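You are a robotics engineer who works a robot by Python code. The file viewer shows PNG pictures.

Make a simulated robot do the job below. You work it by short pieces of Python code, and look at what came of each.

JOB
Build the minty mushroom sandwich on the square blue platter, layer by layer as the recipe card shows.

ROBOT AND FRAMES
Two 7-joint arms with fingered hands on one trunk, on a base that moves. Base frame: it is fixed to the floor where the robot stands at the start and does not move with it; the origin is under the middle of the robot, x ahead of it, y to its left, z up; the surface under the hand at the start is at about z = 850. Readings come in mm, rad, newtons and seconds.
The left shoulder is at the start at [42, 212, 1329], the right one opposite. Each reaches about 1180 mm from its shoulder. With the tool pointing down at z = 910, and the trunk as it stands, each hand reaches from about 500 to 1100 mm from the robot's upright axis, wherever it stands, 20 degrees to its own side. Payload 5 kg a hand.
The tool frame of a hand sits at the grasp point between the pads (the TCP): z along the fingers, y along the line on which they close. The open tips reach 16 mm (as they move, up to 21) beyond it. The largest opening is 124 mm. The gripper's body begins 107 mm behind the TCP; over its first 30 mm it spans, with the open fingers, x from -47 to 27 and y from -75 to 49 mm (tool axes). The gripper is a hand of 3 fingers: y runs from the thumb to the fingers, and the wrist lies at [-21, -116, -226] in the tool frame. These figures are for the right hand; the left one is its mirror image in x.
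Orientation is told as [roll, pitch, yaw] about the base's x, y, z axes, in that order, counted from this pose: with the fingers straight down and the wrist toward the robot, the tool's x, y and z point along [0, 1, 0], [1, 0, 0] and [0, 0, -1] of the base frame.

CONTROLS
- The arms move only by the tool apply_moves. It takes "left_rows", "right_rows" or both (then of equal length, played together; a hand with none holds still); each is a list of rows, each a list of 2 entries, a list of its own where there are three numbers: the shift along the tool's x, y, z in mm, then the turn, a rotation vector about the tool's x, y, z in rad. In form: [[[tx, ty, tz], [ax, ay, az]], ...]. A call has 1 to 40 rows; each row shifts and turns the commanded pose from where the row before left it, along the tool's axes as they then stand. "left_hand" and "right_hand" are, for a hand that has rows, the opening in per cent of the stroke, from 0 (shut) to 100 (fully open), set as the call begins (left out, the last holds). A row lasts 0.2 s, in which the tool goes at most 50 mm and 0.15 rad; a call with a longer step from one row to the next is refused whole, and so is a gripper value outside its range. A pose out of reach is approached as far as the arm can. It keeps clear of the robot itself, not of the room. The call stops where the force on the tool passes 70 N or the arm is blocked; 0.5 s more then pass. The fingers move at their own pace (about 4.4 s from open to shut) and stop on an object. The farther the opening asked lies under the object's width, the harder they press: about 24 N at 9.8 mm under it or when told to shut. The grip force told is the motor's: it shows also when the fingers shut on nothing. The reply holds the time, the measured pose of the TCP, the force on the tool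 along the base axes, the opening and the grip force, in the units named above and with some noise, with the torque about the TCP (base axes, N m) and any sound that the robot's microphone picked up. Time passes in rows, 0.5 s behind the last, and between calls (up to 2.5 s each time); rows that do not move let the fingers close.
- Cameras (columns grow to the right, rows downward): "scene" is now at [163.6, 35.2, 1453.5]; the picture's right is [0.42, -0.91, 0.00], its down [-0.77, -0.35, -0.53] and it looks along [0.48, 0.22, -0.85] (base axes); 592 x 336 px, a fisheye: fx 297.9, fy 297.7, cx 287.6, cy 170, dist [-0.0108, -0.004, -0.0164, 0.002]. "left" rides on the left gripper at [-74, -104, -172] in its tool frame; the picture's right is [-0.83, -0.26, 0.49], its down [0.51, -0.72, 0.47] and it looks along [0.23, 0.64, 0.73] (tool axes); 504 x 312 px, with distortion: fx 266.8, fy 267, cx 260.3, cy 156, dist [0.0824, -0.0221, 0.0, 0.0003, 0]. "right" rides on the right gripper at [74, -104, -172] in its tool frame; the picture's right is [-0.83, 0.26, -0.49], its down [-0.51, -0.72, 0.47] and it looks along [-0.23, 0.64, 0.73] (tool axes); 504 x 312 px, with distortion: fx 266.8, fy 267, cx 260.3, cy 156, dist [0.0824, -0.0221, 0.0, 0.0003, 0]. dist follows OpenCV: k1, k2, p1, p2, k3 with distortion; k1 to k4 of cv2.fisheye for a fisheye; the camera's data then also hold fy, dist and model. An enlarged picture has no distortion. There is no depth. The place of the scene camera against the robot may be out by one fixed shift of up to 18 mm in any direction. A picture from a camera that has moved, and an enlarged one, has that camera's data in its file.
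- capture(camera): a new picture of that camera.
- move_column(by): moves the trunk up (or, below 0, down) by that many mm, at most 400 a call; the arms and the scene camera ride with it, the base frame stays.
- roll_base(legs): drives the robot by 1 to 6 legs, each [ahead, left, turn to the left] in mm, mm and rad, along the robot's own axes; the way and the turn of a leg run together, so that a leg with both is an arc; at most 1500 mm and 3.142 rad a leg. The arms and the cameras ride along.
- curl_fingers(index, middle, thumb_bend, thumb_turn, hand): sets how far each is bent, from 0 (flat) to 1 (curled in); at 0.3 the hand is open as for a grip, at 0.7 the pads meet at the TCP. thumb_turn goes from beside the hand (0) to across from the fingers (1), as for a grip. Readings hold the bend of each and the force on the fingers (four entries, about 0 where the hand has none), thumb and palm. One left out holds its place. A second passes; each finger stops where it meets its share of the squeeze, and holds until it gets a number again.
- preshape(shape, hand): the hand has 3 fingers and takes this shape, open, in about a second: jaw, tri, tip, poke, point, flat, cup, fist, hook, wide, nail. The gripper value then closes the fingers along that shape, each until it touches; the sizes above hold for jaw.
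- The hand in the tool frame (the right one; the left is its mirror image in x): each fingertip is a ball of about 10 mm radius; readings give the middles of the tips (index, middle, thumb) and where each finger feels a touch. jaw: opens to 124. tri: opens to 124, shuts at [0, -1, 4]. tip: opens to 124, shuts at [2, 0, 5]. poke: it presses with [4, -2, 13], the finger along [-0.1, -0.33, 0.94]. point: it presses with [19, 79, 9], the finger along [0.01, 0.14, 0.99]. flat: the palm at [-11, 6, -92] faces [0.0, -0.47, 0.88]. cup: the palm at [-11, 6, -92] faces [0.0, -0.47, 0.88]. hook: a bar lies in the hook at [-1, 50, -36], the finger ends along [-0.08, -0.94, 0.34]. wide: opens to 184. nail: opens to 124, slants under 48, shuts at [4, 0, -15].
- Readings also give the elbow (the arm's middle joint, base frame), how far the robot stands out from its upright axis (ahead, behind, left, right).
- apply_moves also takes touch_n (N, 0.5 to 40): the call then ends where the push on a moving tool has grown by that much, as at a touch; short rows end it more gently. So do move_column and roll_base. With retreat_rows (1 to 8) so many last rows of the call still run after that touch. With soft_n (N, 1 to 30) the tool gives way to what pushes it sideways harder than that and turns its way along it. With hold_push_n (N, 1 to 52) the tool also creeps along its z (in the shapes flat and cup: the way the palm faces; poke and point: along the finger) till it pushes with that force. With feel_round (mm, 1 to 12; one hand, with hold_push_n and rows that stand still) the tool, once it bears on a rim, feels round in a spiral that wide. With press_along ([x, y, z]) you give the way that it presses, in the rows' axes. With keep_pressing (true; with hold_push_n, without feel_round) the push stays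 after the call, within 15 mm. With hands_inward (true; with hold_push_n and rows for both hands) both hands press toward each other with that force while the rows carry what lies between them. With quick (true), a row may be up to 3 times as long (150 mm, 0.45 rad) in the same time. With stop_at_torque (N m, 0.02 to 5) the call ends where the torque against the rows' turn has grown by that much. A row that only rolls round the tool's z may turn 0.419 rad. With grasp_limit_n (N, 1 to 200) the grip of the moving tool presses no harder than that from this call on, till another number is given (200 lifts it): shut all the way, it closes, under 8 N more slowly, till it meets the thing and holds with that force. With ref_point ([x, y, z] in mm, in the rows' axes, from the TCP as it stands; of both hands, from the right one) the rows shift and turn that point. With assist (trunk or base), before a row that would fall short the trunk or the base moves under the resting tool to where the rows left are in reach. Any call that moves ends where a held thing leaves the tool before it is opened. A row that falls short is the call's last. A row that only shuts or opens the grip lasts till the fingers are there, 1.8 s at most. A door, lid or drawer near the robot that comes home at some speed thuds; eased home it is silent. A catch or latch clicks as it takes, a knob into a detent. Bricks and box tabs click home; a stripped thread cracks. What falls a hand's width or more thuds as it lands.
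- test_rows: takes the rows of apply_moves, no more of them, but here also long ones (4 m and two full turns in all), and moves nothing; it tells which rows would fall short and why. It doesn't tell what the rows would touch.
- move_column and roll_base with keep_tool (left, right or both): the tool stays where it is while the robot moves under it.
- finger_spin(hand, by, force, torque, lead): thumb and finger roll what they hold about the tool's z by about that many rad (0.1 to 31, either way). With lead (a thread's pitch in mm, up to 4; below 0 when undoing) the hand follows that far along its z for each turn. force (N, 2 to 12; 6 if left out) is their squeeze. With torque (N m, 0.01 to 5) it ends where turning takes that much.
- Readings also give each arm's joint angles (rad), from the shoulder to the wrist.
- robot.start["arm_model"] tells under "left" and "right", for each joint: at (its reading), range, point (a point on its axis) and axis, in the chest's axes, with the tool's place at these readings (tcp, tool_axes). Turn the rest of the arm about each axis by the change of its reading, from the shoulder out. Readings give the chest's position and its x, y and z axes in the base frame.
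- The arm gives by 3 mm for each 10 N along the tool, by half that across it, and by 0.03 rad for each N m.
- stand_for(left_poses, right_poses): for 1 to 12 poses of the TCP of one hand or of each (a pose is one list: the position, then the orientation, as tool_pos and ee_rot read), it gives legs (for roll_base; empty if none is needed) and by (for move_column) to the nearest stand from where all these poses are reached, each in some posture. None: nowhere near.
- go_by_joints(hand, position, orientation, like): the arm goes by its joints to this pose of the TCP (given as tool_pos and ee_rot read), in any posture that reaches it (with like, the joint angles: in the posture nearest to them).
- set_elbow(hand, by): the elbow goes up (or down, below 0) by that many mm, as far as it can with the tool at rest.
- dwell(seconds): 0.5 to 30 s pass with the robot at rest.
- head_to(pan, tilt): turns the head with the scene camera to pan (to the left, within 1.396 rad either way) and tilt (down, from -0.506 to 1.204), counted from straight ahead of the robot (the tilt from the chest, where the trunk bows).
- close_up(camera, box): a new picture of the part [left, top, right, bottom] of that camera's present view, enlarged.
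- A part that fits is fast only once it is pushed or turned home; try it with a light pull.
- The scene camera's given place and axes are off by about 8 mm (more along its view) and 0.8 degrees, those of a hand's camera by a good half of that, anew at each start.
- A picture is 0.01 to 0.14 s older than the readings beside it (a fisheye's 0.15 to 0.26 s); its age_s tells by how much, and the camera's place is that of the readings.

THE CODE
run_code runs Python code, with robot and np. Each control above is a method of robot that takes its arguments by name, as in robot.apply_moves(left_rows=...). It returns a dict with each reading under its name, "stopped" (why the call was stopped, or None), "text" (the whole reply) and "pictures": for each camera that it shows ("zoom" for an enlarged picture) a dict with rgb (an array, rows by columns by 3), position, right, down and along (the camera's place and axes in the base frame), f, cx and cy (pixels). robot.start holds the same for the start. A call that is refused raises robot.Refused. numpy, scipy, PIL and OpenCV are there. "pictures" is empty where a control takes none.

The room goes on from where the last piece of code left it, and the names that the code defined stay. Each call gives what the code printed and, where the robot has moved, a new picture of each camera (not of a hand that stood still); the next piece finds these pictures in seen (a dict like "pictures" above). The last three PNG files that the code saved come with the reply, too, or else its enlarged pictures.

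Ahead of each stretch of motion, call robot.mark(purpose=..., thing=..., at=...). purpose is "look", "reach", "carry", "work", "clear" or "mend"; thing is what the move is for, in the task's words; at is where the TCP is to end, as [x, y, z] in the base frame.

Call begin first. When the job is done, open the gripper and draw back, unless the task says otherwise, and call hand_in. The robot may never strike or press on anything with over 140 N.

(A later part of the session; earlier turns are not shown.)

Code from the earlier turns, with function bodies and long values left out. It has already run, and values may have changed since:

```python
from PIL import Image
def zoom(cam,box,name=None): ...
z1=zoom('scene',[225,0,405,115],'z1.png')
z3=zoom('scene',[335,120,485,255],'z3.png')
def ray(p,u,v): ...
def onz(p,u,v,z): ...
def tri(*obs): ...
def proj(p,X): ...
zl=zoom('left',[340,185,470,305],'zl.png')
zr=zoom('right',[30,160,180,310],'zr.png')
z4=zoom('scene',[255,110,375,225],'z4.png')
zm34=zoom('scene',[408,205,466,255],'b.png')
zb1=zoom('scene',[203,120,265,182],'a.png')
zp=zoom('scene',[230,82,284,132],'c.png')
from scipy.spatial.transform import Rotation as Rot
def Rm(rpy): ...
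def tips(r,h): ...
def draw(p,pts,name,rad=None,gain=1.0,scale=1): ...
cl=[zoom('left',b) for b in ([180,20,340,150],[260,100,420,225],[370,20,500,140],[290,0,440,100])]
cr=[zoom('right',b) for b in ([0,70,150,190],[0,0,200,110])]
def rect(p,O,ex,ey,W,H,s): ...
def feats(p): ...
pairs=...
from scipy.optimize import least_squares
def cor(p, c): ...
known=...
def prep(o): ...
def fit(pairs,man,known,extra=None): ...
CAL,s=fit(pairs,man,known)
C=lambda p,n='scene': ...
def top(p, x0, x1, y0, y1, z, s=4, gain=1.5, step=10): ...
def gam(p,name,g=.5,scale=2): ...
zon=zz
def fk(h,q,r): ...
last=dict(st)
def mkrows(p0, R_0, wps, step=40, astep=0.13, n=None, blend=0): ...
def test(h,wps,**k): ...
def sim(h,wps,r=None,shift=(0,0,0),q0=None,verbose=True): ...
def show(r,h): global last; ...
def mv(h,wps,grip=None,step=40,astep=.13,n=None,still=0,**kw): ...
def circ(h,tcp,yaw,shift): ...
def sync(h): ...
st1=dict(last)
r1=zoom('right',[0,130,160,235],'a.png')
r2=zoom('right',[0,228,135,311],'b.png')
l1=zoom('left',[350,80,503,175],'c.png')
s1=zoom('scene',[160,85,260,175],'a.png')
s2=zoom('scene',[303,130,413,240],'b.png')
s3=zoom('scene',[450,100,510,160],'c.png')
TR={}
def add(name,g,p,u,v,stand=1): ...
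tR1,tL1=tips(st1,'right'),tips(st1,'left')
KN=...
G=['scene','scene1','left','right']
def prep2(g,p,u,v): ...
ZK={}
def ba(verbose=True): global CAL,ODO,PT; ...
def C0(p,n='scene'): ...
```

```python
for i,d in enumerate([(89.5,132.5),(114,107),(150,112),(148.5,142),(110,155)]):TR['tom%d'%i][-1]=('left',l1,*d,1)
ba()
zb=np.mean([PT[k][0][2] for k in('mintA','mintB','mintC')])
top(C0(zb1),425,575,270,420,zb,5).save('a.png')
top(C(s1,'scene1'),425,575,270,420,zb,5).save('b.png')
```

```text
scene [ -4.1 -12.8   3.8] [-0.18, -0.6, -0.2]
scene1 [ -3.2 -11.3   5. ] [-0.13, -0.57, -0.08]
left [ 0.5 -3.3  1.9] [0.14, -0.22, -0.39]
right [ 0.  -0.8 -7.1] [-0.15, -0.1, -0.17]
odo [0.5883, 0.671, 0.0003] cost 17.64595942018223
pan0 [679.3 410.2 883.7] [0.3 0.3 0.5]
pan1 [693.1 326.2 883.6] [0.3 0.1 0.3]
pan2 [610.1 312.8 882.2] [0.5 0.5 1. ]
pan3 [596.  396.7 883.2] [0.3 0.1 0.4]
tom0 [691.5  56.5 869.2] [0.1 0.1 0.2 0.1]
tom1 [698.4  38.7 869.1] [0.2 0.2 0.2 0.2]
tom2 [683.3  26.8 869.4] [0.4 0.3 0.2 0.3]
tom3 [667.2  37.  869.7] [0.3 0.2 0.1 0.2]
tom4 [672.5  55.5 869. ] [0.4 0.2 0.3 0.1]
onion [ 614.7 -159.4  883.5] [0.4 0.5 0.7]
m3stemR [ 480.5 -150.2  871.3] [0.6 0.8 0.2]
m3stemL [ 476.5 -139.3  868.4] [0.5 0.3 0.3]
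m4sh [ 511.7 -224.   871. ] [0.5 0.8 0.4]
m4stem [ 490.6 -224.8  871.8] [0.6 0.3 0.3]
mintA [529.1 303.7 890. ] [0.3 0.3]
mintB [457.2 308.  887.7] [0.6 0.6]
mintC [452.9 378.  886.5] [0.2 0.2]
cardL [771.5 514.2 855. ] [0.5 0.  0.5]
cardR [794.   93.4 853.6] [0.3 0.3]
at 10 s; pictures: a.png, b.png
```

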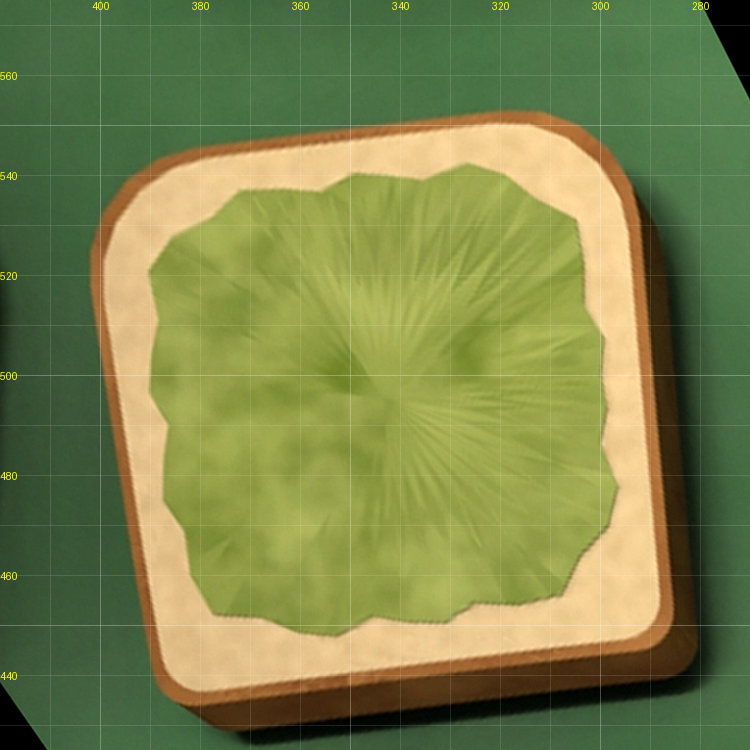

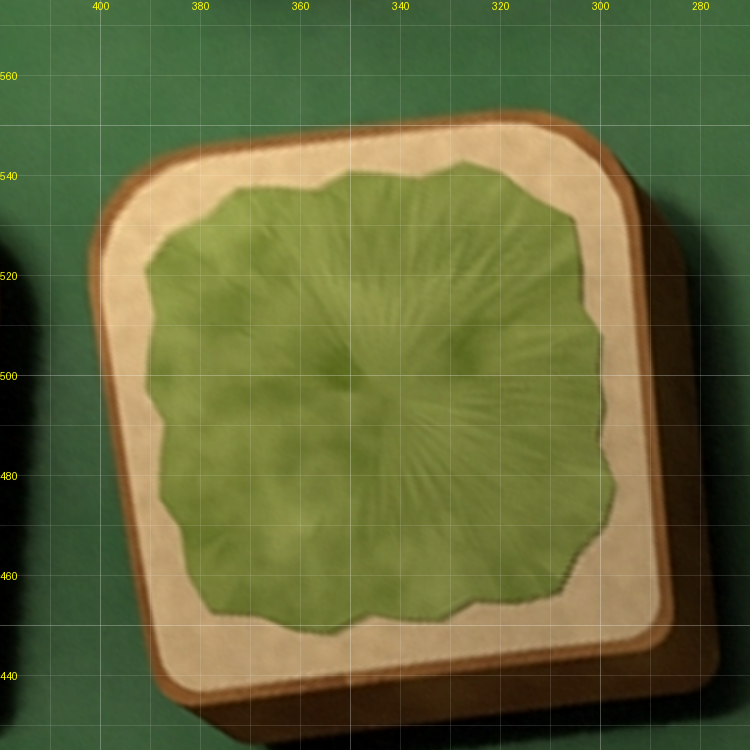

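```python
robot.mark(purpose='reach',thing='bread with mint',at=[494,343,885])
r=mv('left',[([494,343,935],[0,0,.12])],step=35)
print(r['text'][-420:])
hv=robot.capture(camera='left')['pictures']['left'];st2=dict(last)
l2=zoom('left',[170,130,400,311],'a.png')
top(C(hv,'left'),425,575,270,420,887,5).save('b.png')
s4=zoom('scene',[170,95,260,185]);draw(C(s4,'scene1'),tips(last,'left'),'c.png',10,1.5)
```

```text
t 12.0 stopped: None
{'tool_pos': [493.1, 343.4, 933.8], 'ee_rot': [0.003, 0.0, 0.115], 'force': [-1.3, -1.2, 0.3], 'ft_torque': [0.01, 0.0, 0.01], 'gripper_width': 138.9, 'grasp_force': 0.0, 'shape': 'wide', 'bend': [0.28, 0.27, 0.14, 0.97], 'finger forces': [0.1, 0.0, 0.0, 0.1, 0.0, 0.0], 'fingertips': [[-9.7, 79.0, -0.3], [15.9, 78.8, -0.6], [0.6, -80.6, -2.0]], 'joint angles': [0.424, 0.663, 0.311, 1.833, 0.656, -1.443, 0.028], 'elbow': [-16.4, 297.5, 964.3]} out [786.0, 260.0, 642.0, 557.0] chest [-118.3, -219.3, 1334.1] {}
 -2.028]
right_elbow: [296.7, -687.4, 1231.9]
left joints allow a turn about the tool's z of: [3.316, -4.014]
trunk travel left (down, up): [-514.0, 50.0]
robot x, y, heading: [-135.5, -218.6, -0.003]
stands out: [786.0, 260.0, 642.0, 557.0]
chest position: [-118.3, -219.3, 1334.1]
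chest axes: [[0.9547, -0.0008, -0.2974], [0.0009, 1.0, 0.0002], [0.2974, -0.0005, 0.9547]]
head pan, tilt: [0.499, 0.819]
stops so far: 1
at 12 s; pictures: scene, left, a.png, b.png, c.png
```

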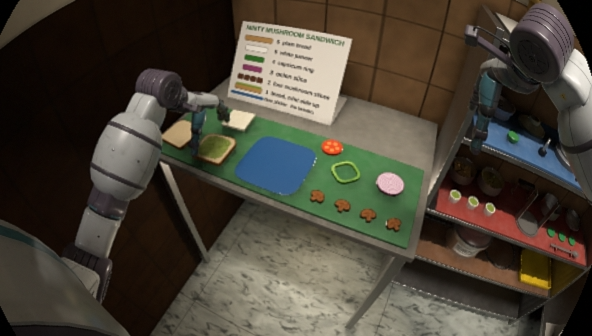

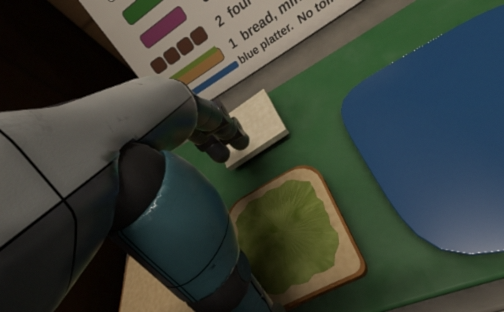

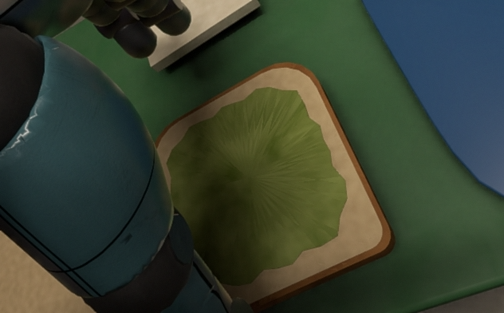

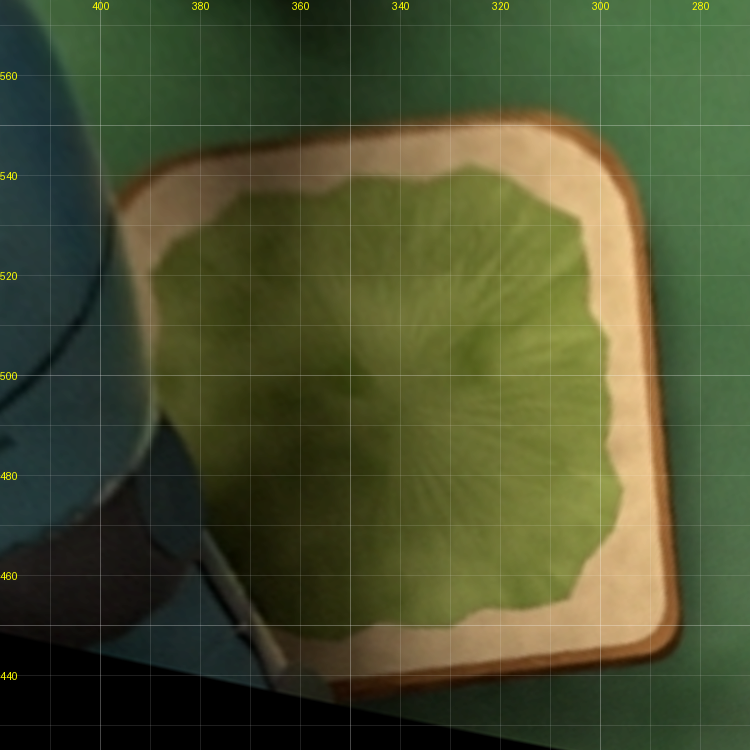

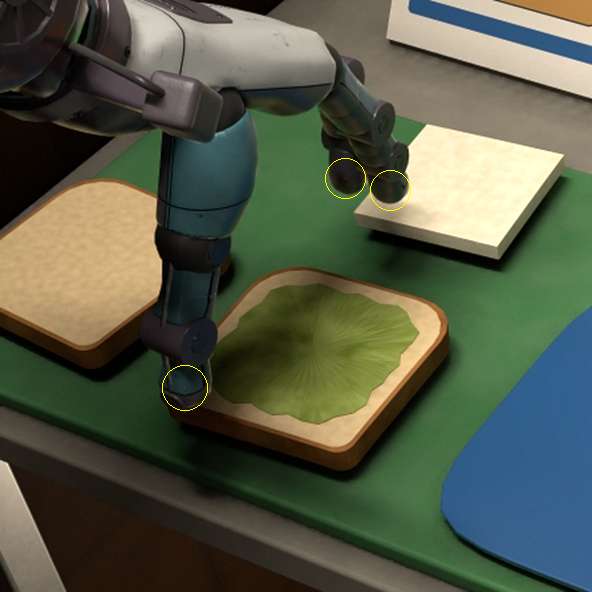

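```python
r=mv('left',[([494.5,342,886.5],[0,0,.12])],step=17)
if not r['stopped']:
    r=mv('left',[],grip=0,still=1,grasp_limit_n=5)
    print(r['text'])
s5=zoom('scene',[175,110,255,185]);gam(s5,'a.png',.7,1)
```

```text
t 13.0 stopped: None
{'tool_pos': [494.7, 342.8, 885.2], 'ee_rot': [0.002, 0.0, 0.115], 'force': [-0.5, 0.7, 0.3], 'ft_torque': [0.0, 0.01, 0.01], 'gripper_width': 138.9, 'grasp_force': 0.1, 'shape': 'wide', 'bend': [0.28, 0.27, 0.14, 0.97], 'finger forces': [0.0, 0.0, 0.0, 0.0, 0.1, 0.1], 'fingertips': [[-9.7, 79.0, -0.3], [15.9, 78.8, -0.6], [0.6, -80.6, -2.0]], 'joint angles': [0.387, 0.63, 0.293, 1.785, 0.628, -1.356, 0.003], 'elbow': [-34.8, 282.0, 953.1]} out [786.0, 260.0, 638.0, 557.0] chest [-116.2, -219.2, 1335.1] {}
t 17.5 stopped: None
Traceback (most recent call last):
  File "code22", line 4, in <module>
    r=mv('left',[],grip=0,still=1,grasp_limit_n=5)
  File "code13", line 15, in mv
    show(r,h);return r
    ~~~~^^^^^
  File "code13", line 6, in show
    print({k[len(h)+1:]:(np.array(v).tolist() if not isinstance(v,(str,dict)) else v) for k,v in r.items() if k.startswith(h+'_')},'out',r.get('stands out'),'chest',r.get('chest position'),{k:v for k,v in r.items() if 'sound' in k or 'heard' in k})
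                         ~~~~~~~~^^^
ValueError: setting an array element with a sequence. The requested array has an inhomogeneous shape after 1 dimensions. The detected shape was (3,) + inhomogeneous part.
at 18 s; pictures: scene, left
```

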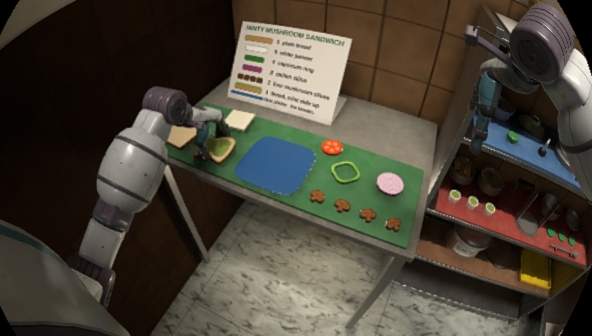

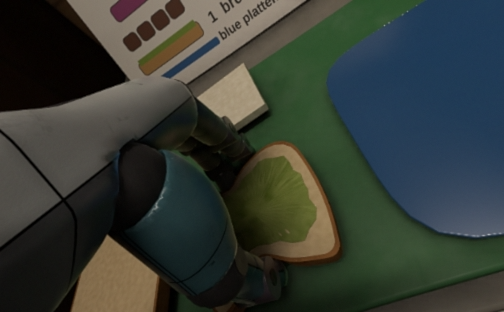

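```python
def show(r,h):
    global last,lastr
    lastr=r
    last={k:v for k,v in r.items() if k!='pictures'}
    o='right' if h=='left' else 'left'
    print(' | '.join(l.replace(h+'_','') for l in r['text'].split('\n') if not l.startswith((o+'_','trunk','robot x','chest axes','head pan',o+' joints',h+' joints'))))
print({k:v for k,v in last.items() if k.startswith('left')})
s5=zoom('scene',[175,110,255,185]);gam(s5,'a.png',.7,1)
l3=zoom('left',[190,110,380,311]);gam(l3,'b.png',.6,2)
```

```text
{'left_tool_pos': [494.5, 342.7, 885.6], 'left_ee_rot': [0.002, -0.002, 0.115], 'left_force': [-0.6, -0.4, -0.1], 'left_ft_torque': [-0.01, 0.0, 0.0], 'left_gripper_width': 79.6, 'left_grasp_force': 4.9, 'left_shape': 'wide', 'left_bend': [0.33, 0.49, 0.47, 1.0], 'left_finger forces': [0.0, 0.6, 0.0, 0.1, 0.7, 0.0], 'left_fingertips': [[-8.9, 65.6, 5.6], [14.5, 40.6, 4.8], [-0.7, -42.5, 3.3]], 'left_joint angles': [0.387, 0.63, 0.293, 1.787, 0.628, -1.356, 0.003], 'left_elbow': [-34.8, 282.0, 953.1], "left joints allow a turn about the tool's z of": [3.316, -4.014], 'left_mean force': [0.13, -0.03, 0.02], 'left_touch': [None, [16.0, 35.4, 12.3], [-0.7, -36.3, 11.9]]}
at 18 s; pictures: a.png, b.png
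```

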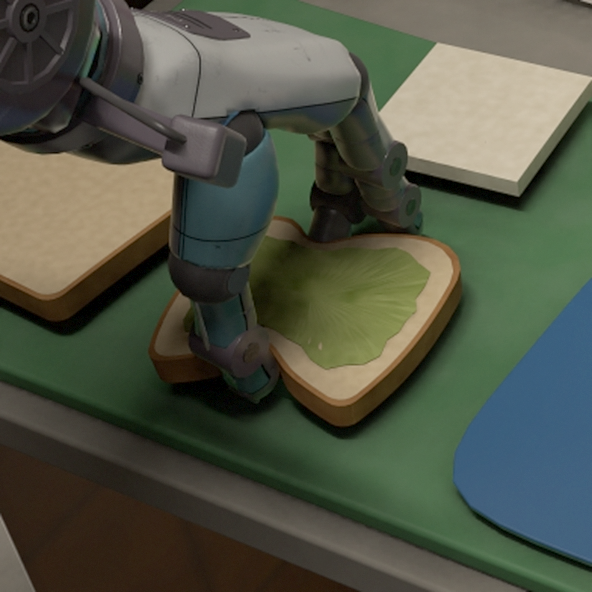

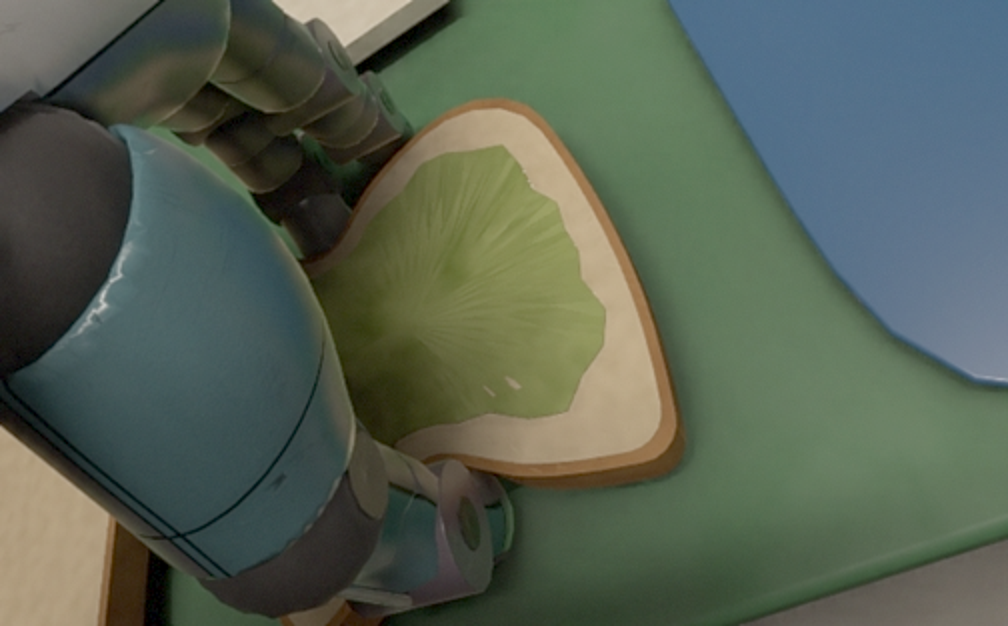

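```python
a,b=C(s5,'scene1'),C(l3,'left')
for n,p,q in(('notch',(330,239),(312,262)),('A',(430,272),(503,146)),('B',(328,367),(569,411)),('cen',(322,290),(425,322)),('speck',(320,345),(513,383))):
    print(n,tri((a,*p),(b,q[0]/2,q[1]/2)))
print(tips(last,'left'))
s6=zoom('scene',[190,125,240,170]);gam(s6,'a.png',.55,2)
```

```text
notch (array([552.6, 385.3, 858.5]), [4.221267211057643, 4.221267211057653])
A (array([534.5, 305.3, 889.1]), [0.6683112681049843, 0.668311268105093])
B (array([463.7, 305. , 892.6]), [0.7187495526938151, 0.718749552693753])
cen (array([489. , 326.7, 905. ]), [2.026258213038303, 2.0262582130383])
speck (array([472.5, 315.3, 893.4]), [0.1841983398704949, 0.18419833987063425])
[[560.7 341.4 880.1]
 [533.2 361.8 880.9]
 [452.4 337.1 882.2]]
at 18 s; pictures: a.png
```

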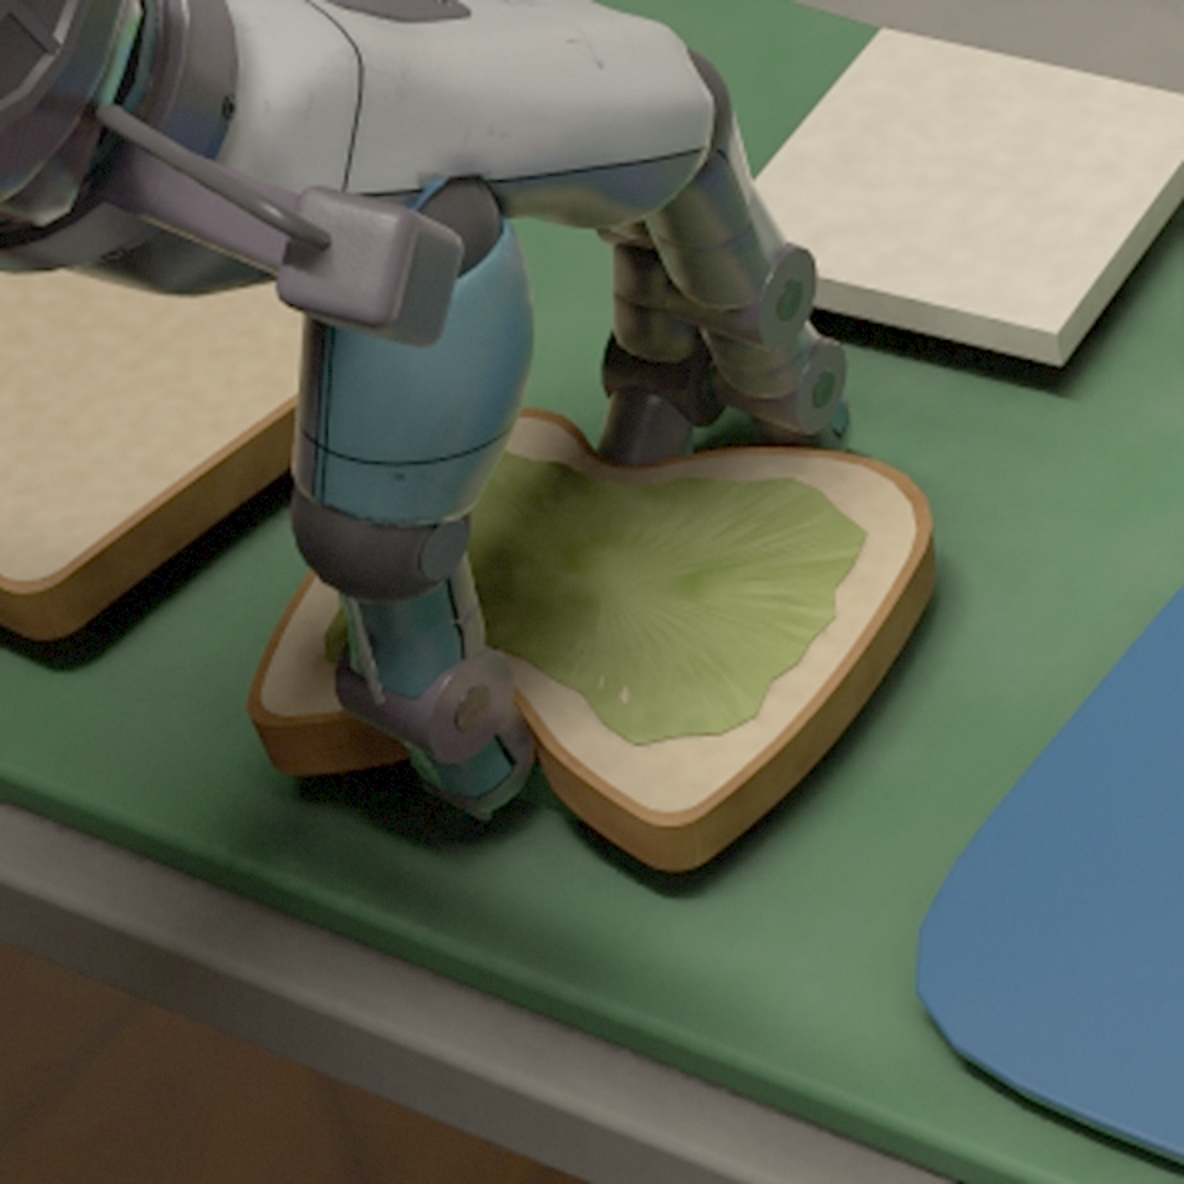

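```python
def curve3(pa,ca,pb,cb):
    cb=np.array(cb,float);t=np.linspace(0,len(cb)-1,200);B=np.stack([np.interp(t,range(len(cb)),cb[:,i]) for i in(0,1)],1)
    for q in ca:
        T=[tri((pa,*q),(pb,*w)) for w in B];e=np.array([x[1][0] for x in T])
        idx=[i for i in range(200) if e[i]<=e[max(i-1,0)] and e[i]<=e[min(i+1,199)] and e[i]<1.5]
        print(np.array(q)*2,[(T[i][0].round(0).tolist(),round(e[i],1)) for i in idx])
a=C(s6,'scene1')
curve3(b,np.array([(520,113),(490,107),(455,120),(420,150),(385,190),(360,225),(340,255),(312,270)])/2,a,np.array([(917,520),(905,488),(870,465),(820,455),(760,454),(700,460),(660,468),(620,470),(595,460),(575,437)])/2)
curve3(b,np.array([(650,440),(620,458),(560,463),(500,458),(450,452),(420,460)])/2,a,np.array([(720,785),(690,810),(650,812),(610,790),(570,750),(540,710),(520,675),(500,655)])/2)
T=tips(last,'left');Rl=Rm(last['left_ee_rot']);tt=[np.array(last['left_tool_pos'])+Rl@np.array(x) for x in last['left_touch'] if x]
draw(a,list(T),'a.png',10,1.6,2);draw(b,list(T),'b.png',10,2,2)
```

```text
[520. 113.] [([543.0, 299.0, 888.0], np.float64(0.8)), ([485.0, 281.0, 958.0], np.float64(0.0))]
[490. 107.] [([552.0, 307.0, 884.0], np.float64(0.0)), ([505.0, 291.0, 938.0], np.float64(0.0))]
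[455. 120.] [([571.0, 326.0, 863.0], np.float64(0.0)), ([524.0, 306.0, 918.0], np.float64(0.0))]
[420. 150.] [([614.0, 364.0, 806.0], np.float64(0.1)), ([526.0, 318.0, 911.0], np.float64(0.0))]
[385. 190.] [([524.0, 332.0, 906.0], np.float64(0.0))]
[360. 225.] [([521.0, 343.0, 901.0], np.float64(0.0))]
[340. 255.] [([506.0, 341.0, 915.0], np.float64(0.0)), ([481.0, 321.0, 948.0], np.float64(0.1))]
[312. 270.] [([499.0, 341.0, 926.0], np.float64(1.3))]
[650. 440.] [([454.0, 293.0, 888.0], np.float64(0.0))]
[620. 458.] [([452.0, 299.0, 890.0], np.float64(0.0))]
[560. 463.] [([454.0, 310.0, 892.0], np.float64(0.0))]
[500. 458.] [([458.0, 321.0, 895.0], np.float64(0.0))]
[450. 452.] [([459.0, 327.0, 905.0], np.float64(0.0))]
[420. 460.] [([460.0, 333.0, 906.0], np.float64(0.9))]
at 18 s; pictures: a.png, b.png
```

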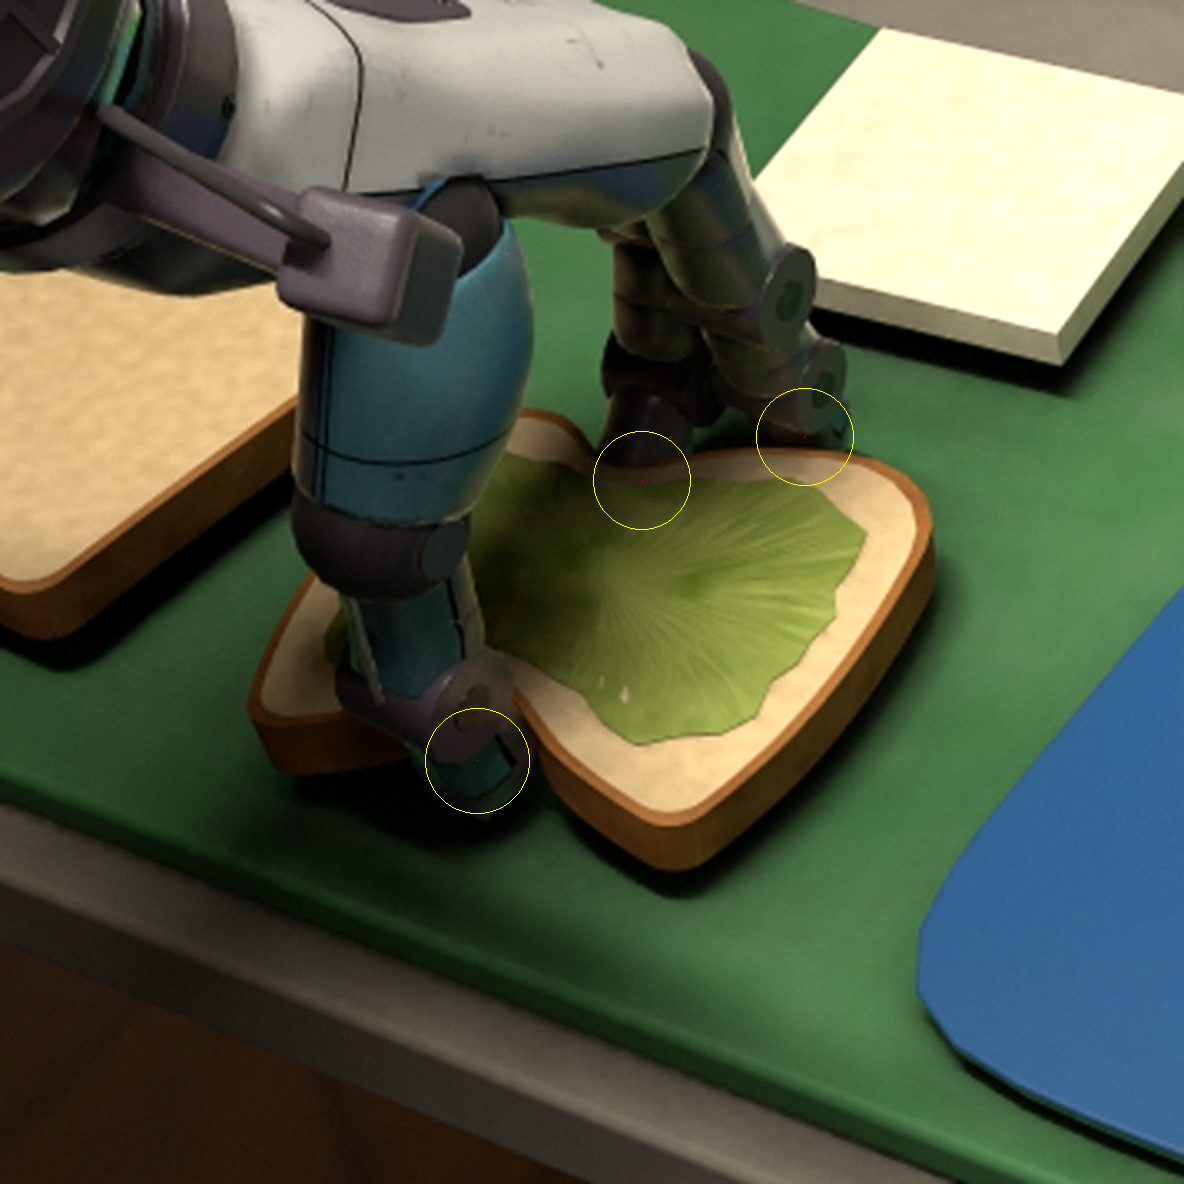

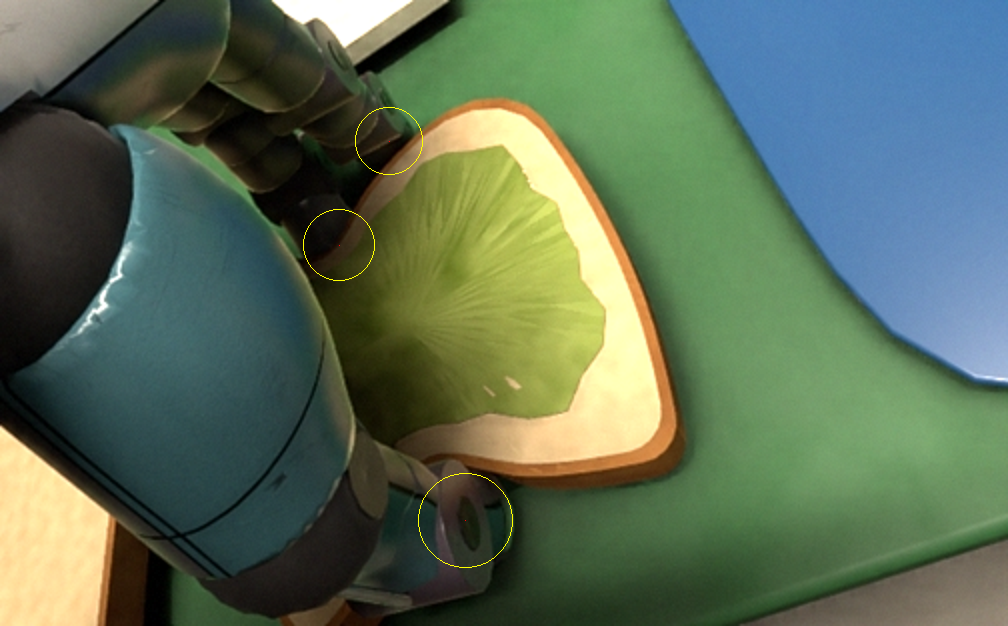

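```python
robot.mark(purpose='mend',thing='bread with mint: ease the grip',at=[494.5,342,886])
r=mv('left',[],grip=52,still=1)
s6=zoom('scene',[190,125,240,170]);gam(s6,'a.png',.6,1)
l3=zoom('left',[190,110,380,311]);gam(l3,'b.png',.6,2)
```

```text
t: 18.4 | tool_pos: [494.7, 342.7, 885.4] | ee_rot: [0.003, -0.002, 0.117] | force: [-0.4, -0.5, 0.2] | mean force: [-0.09, 0.17, -0.22] | ft_torque: [-0.03, -0.01, 0.02] | gripper_width: 94.8 | grasp_force: 0.0 | shape: wide | bend: [0.39, 0.39, 0.4, 0.99] | finger forces: [0.1, 0.0, 0.0, 0.0, 0.0, 0.1] | fingertips: [[-8.5, 57.5, 5.0], [14.7, 57.7, 5.3], [-0.3, -60.6, 2.9]] | joint angles: [0.387, 0.63, 0.293, 1.787, 0.628, -1.356, 0.003] | elbow: [-34.8, 282.0, 953.1] | stands out: [786.0, 260.0, 638.0, 557.0] | chest position: [-116.3, -219.3, 1335.1] | stops so far: 1
at 18 s; pictures: scene, left, a.png, b.png
```

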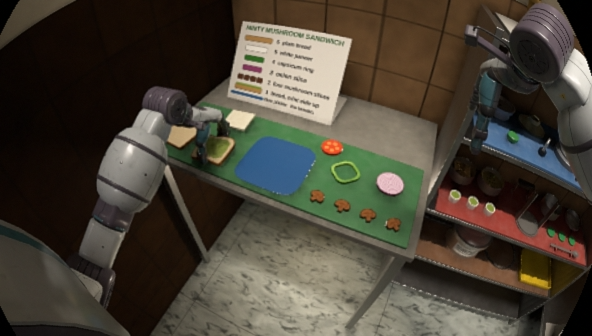

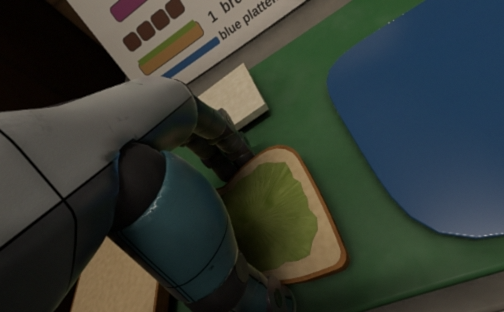

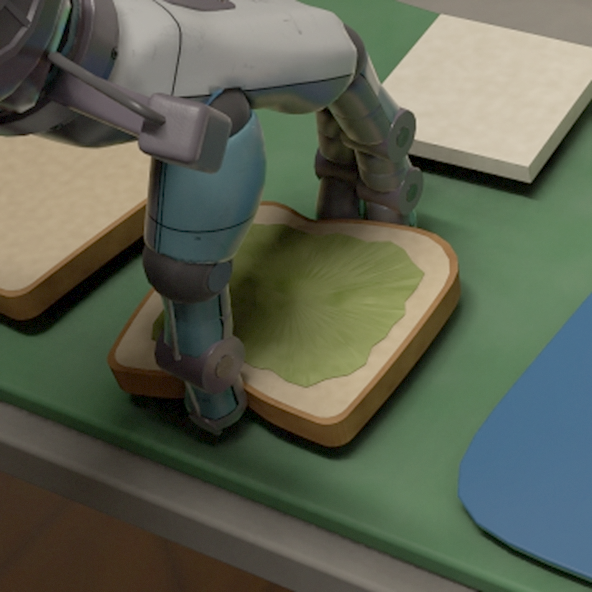

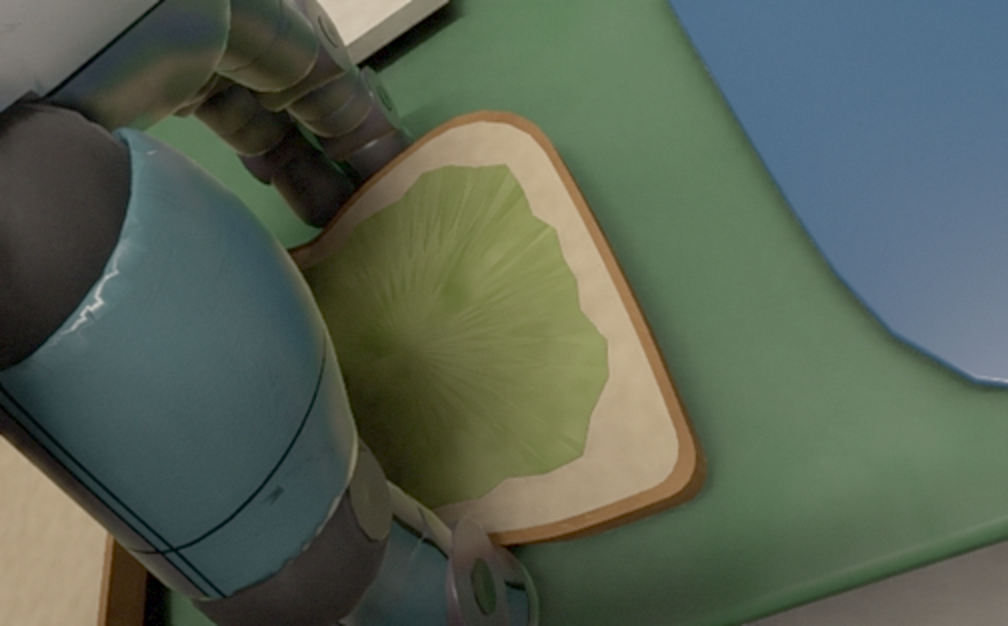

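```python
robot.mark(purpose='carry',thing='bread with mint',at=[543,156,882])
r=mv('left',[([494.5,342,912],[0,0,.12])],step=9)
s6=zoom('scene',[185,118,245,172]);gam(s6,'a.png',.6,1)
l3=zoom('left',[190,110,380,311]);gam(l3,'b.png',.6,2)
hv2=robot.capture(camera='left')['pictures']['left']
ims=[np.hstack([np.array(top(p,420,660,40,280,z,2)) for p in(C0(z4),C(hv,'left'))]) for z in(864,872)]
Image.fromarray(np.vstack(ims)).save('c.png')
```

```text
t: 19.4 | tool_pos: [494.7, 342.2, 909.9] | ee_rot: [0.002, -0.001, 0.116] | force: [0.2, 0.1, -0.6] | ft_torque: [-0.02, 0.01, 0.0] | gripper_width: 96.5 | grasp_force: 0.1 | shape: wide | bend: [0.39, 0.39, 0.39, 0.99] | finger forces: [0.0, 0.0, 0.0, 0.0, 0.0, 0.1] | fingertips: [[-8.5, 57.5, 5.0], [14.9, 57.0, 5.0], [0.1, -59.2, 3.8]] | joint angles: [0.405, 0.648, 0.298, 1.812, 0.642, -1.396, 0.019] | elbow: [-25.2, 292.0, 955.0] | stands out: [786.0, 260.0, 639.0, 557.0] | chest position: [-116.3, -219.3, 1335.1] | stops so far: 1
at 19 s; pictures: scene, left, a.png, b.png, c.png
```

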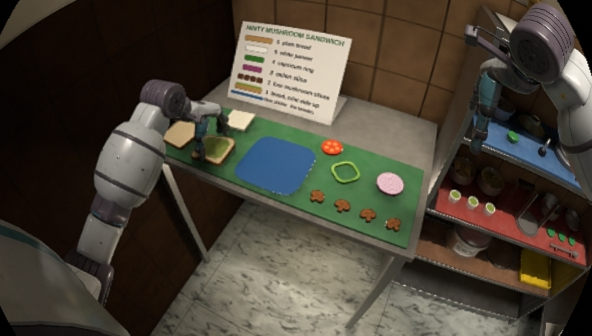

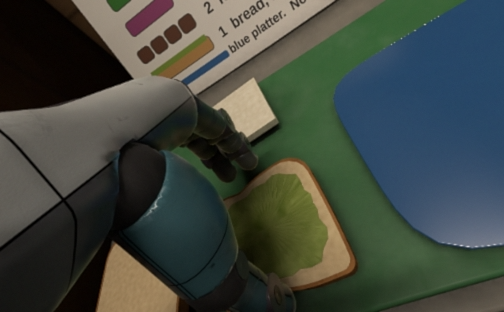

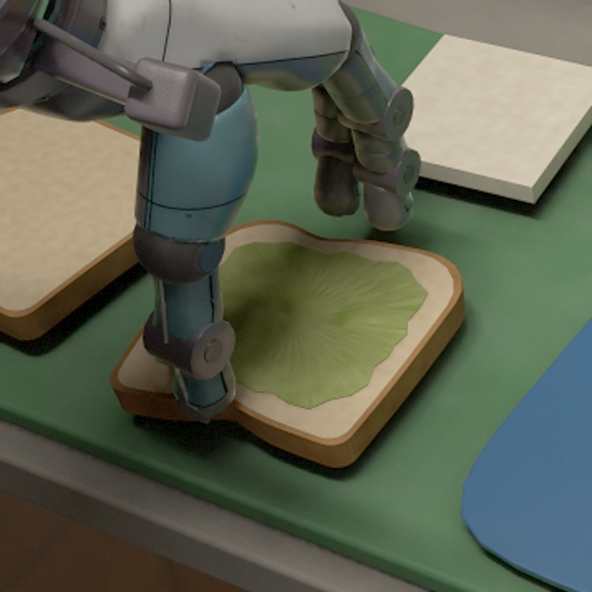

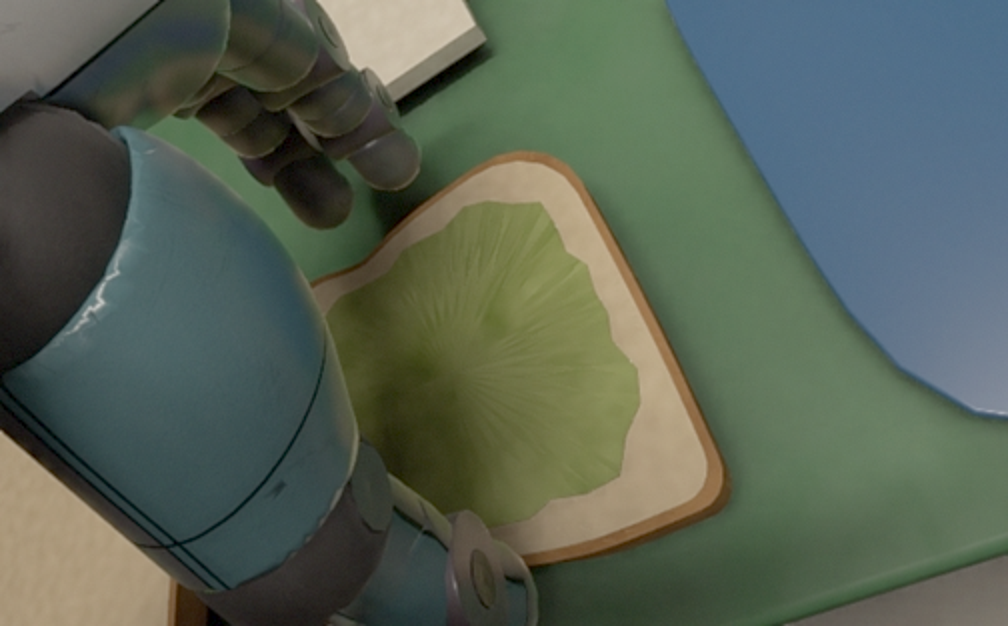

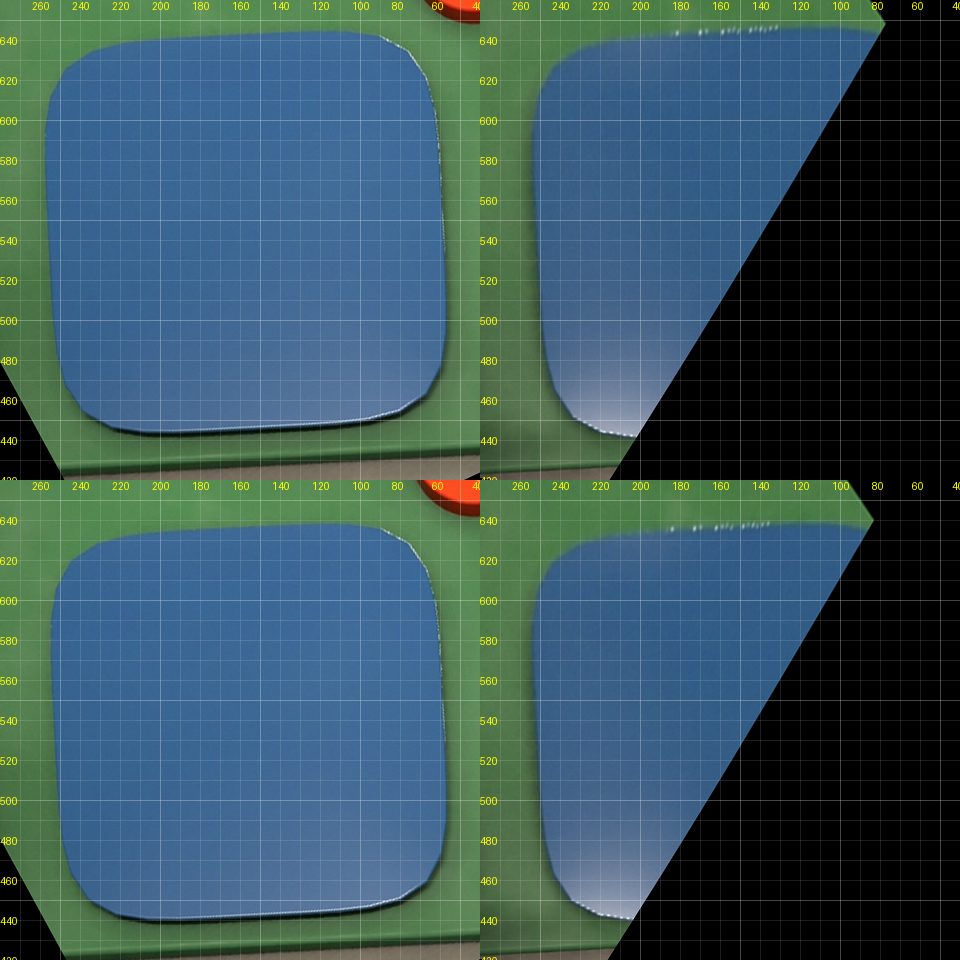

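```python
s6a,l3a=s6,l3
r=robot.dwell(seconds=2);show(r,'left')
s6=zoom('scene',[185,118,245,172]);gam(s6,'a.png',.6,2)
l3=zoom('left',[190,110,380,311])
ims=[np.hstack([np.array(top(p,425,575,270,420,887,4)) for p in(C(a_,'scene1'),C(b_,'left'))]) for a_,b_ in((s6a,l3a),(s6,l3))]
Image.fromarray(np.vstack(ims)).save('c.png')
```

```text
t: 21.4 | tool_pos: [494.7, 342.5, 909.7] | ee_rot: [0.0, -0.001, 0.117] | force: [0.7, -0.1, -0.2] | mean force: [0.03, -0.01, 0.19] | ft_torque: [0.02, 0.01, -0.01] | gripper_width: 96.5 | grasp_force: 0.1 | shape: wide | bend: [0.39, 0.39, 0.39, 0.99] | finger forces: [0.1, 0.0, 0.0, 0.0, 0.0, 0.0] | fingertips: [[-8.5, 57.5, 5.0], [14.9, 57.0, 5.0], [0.1, -59.2, 3.8]] | joint angles: [0.405, 0.648, 0.298, 1.812, 0.642, -1.396, 0.019] | elbow: [-23.2, 291.2, 960.0] | stands out: [786.0, 260.0, 639.0, 557.0] | chest position: [-116.3, -219.3, 1335.1] | stops so far: 1
at 21 s; pictures: scene, a.png, c.png
```

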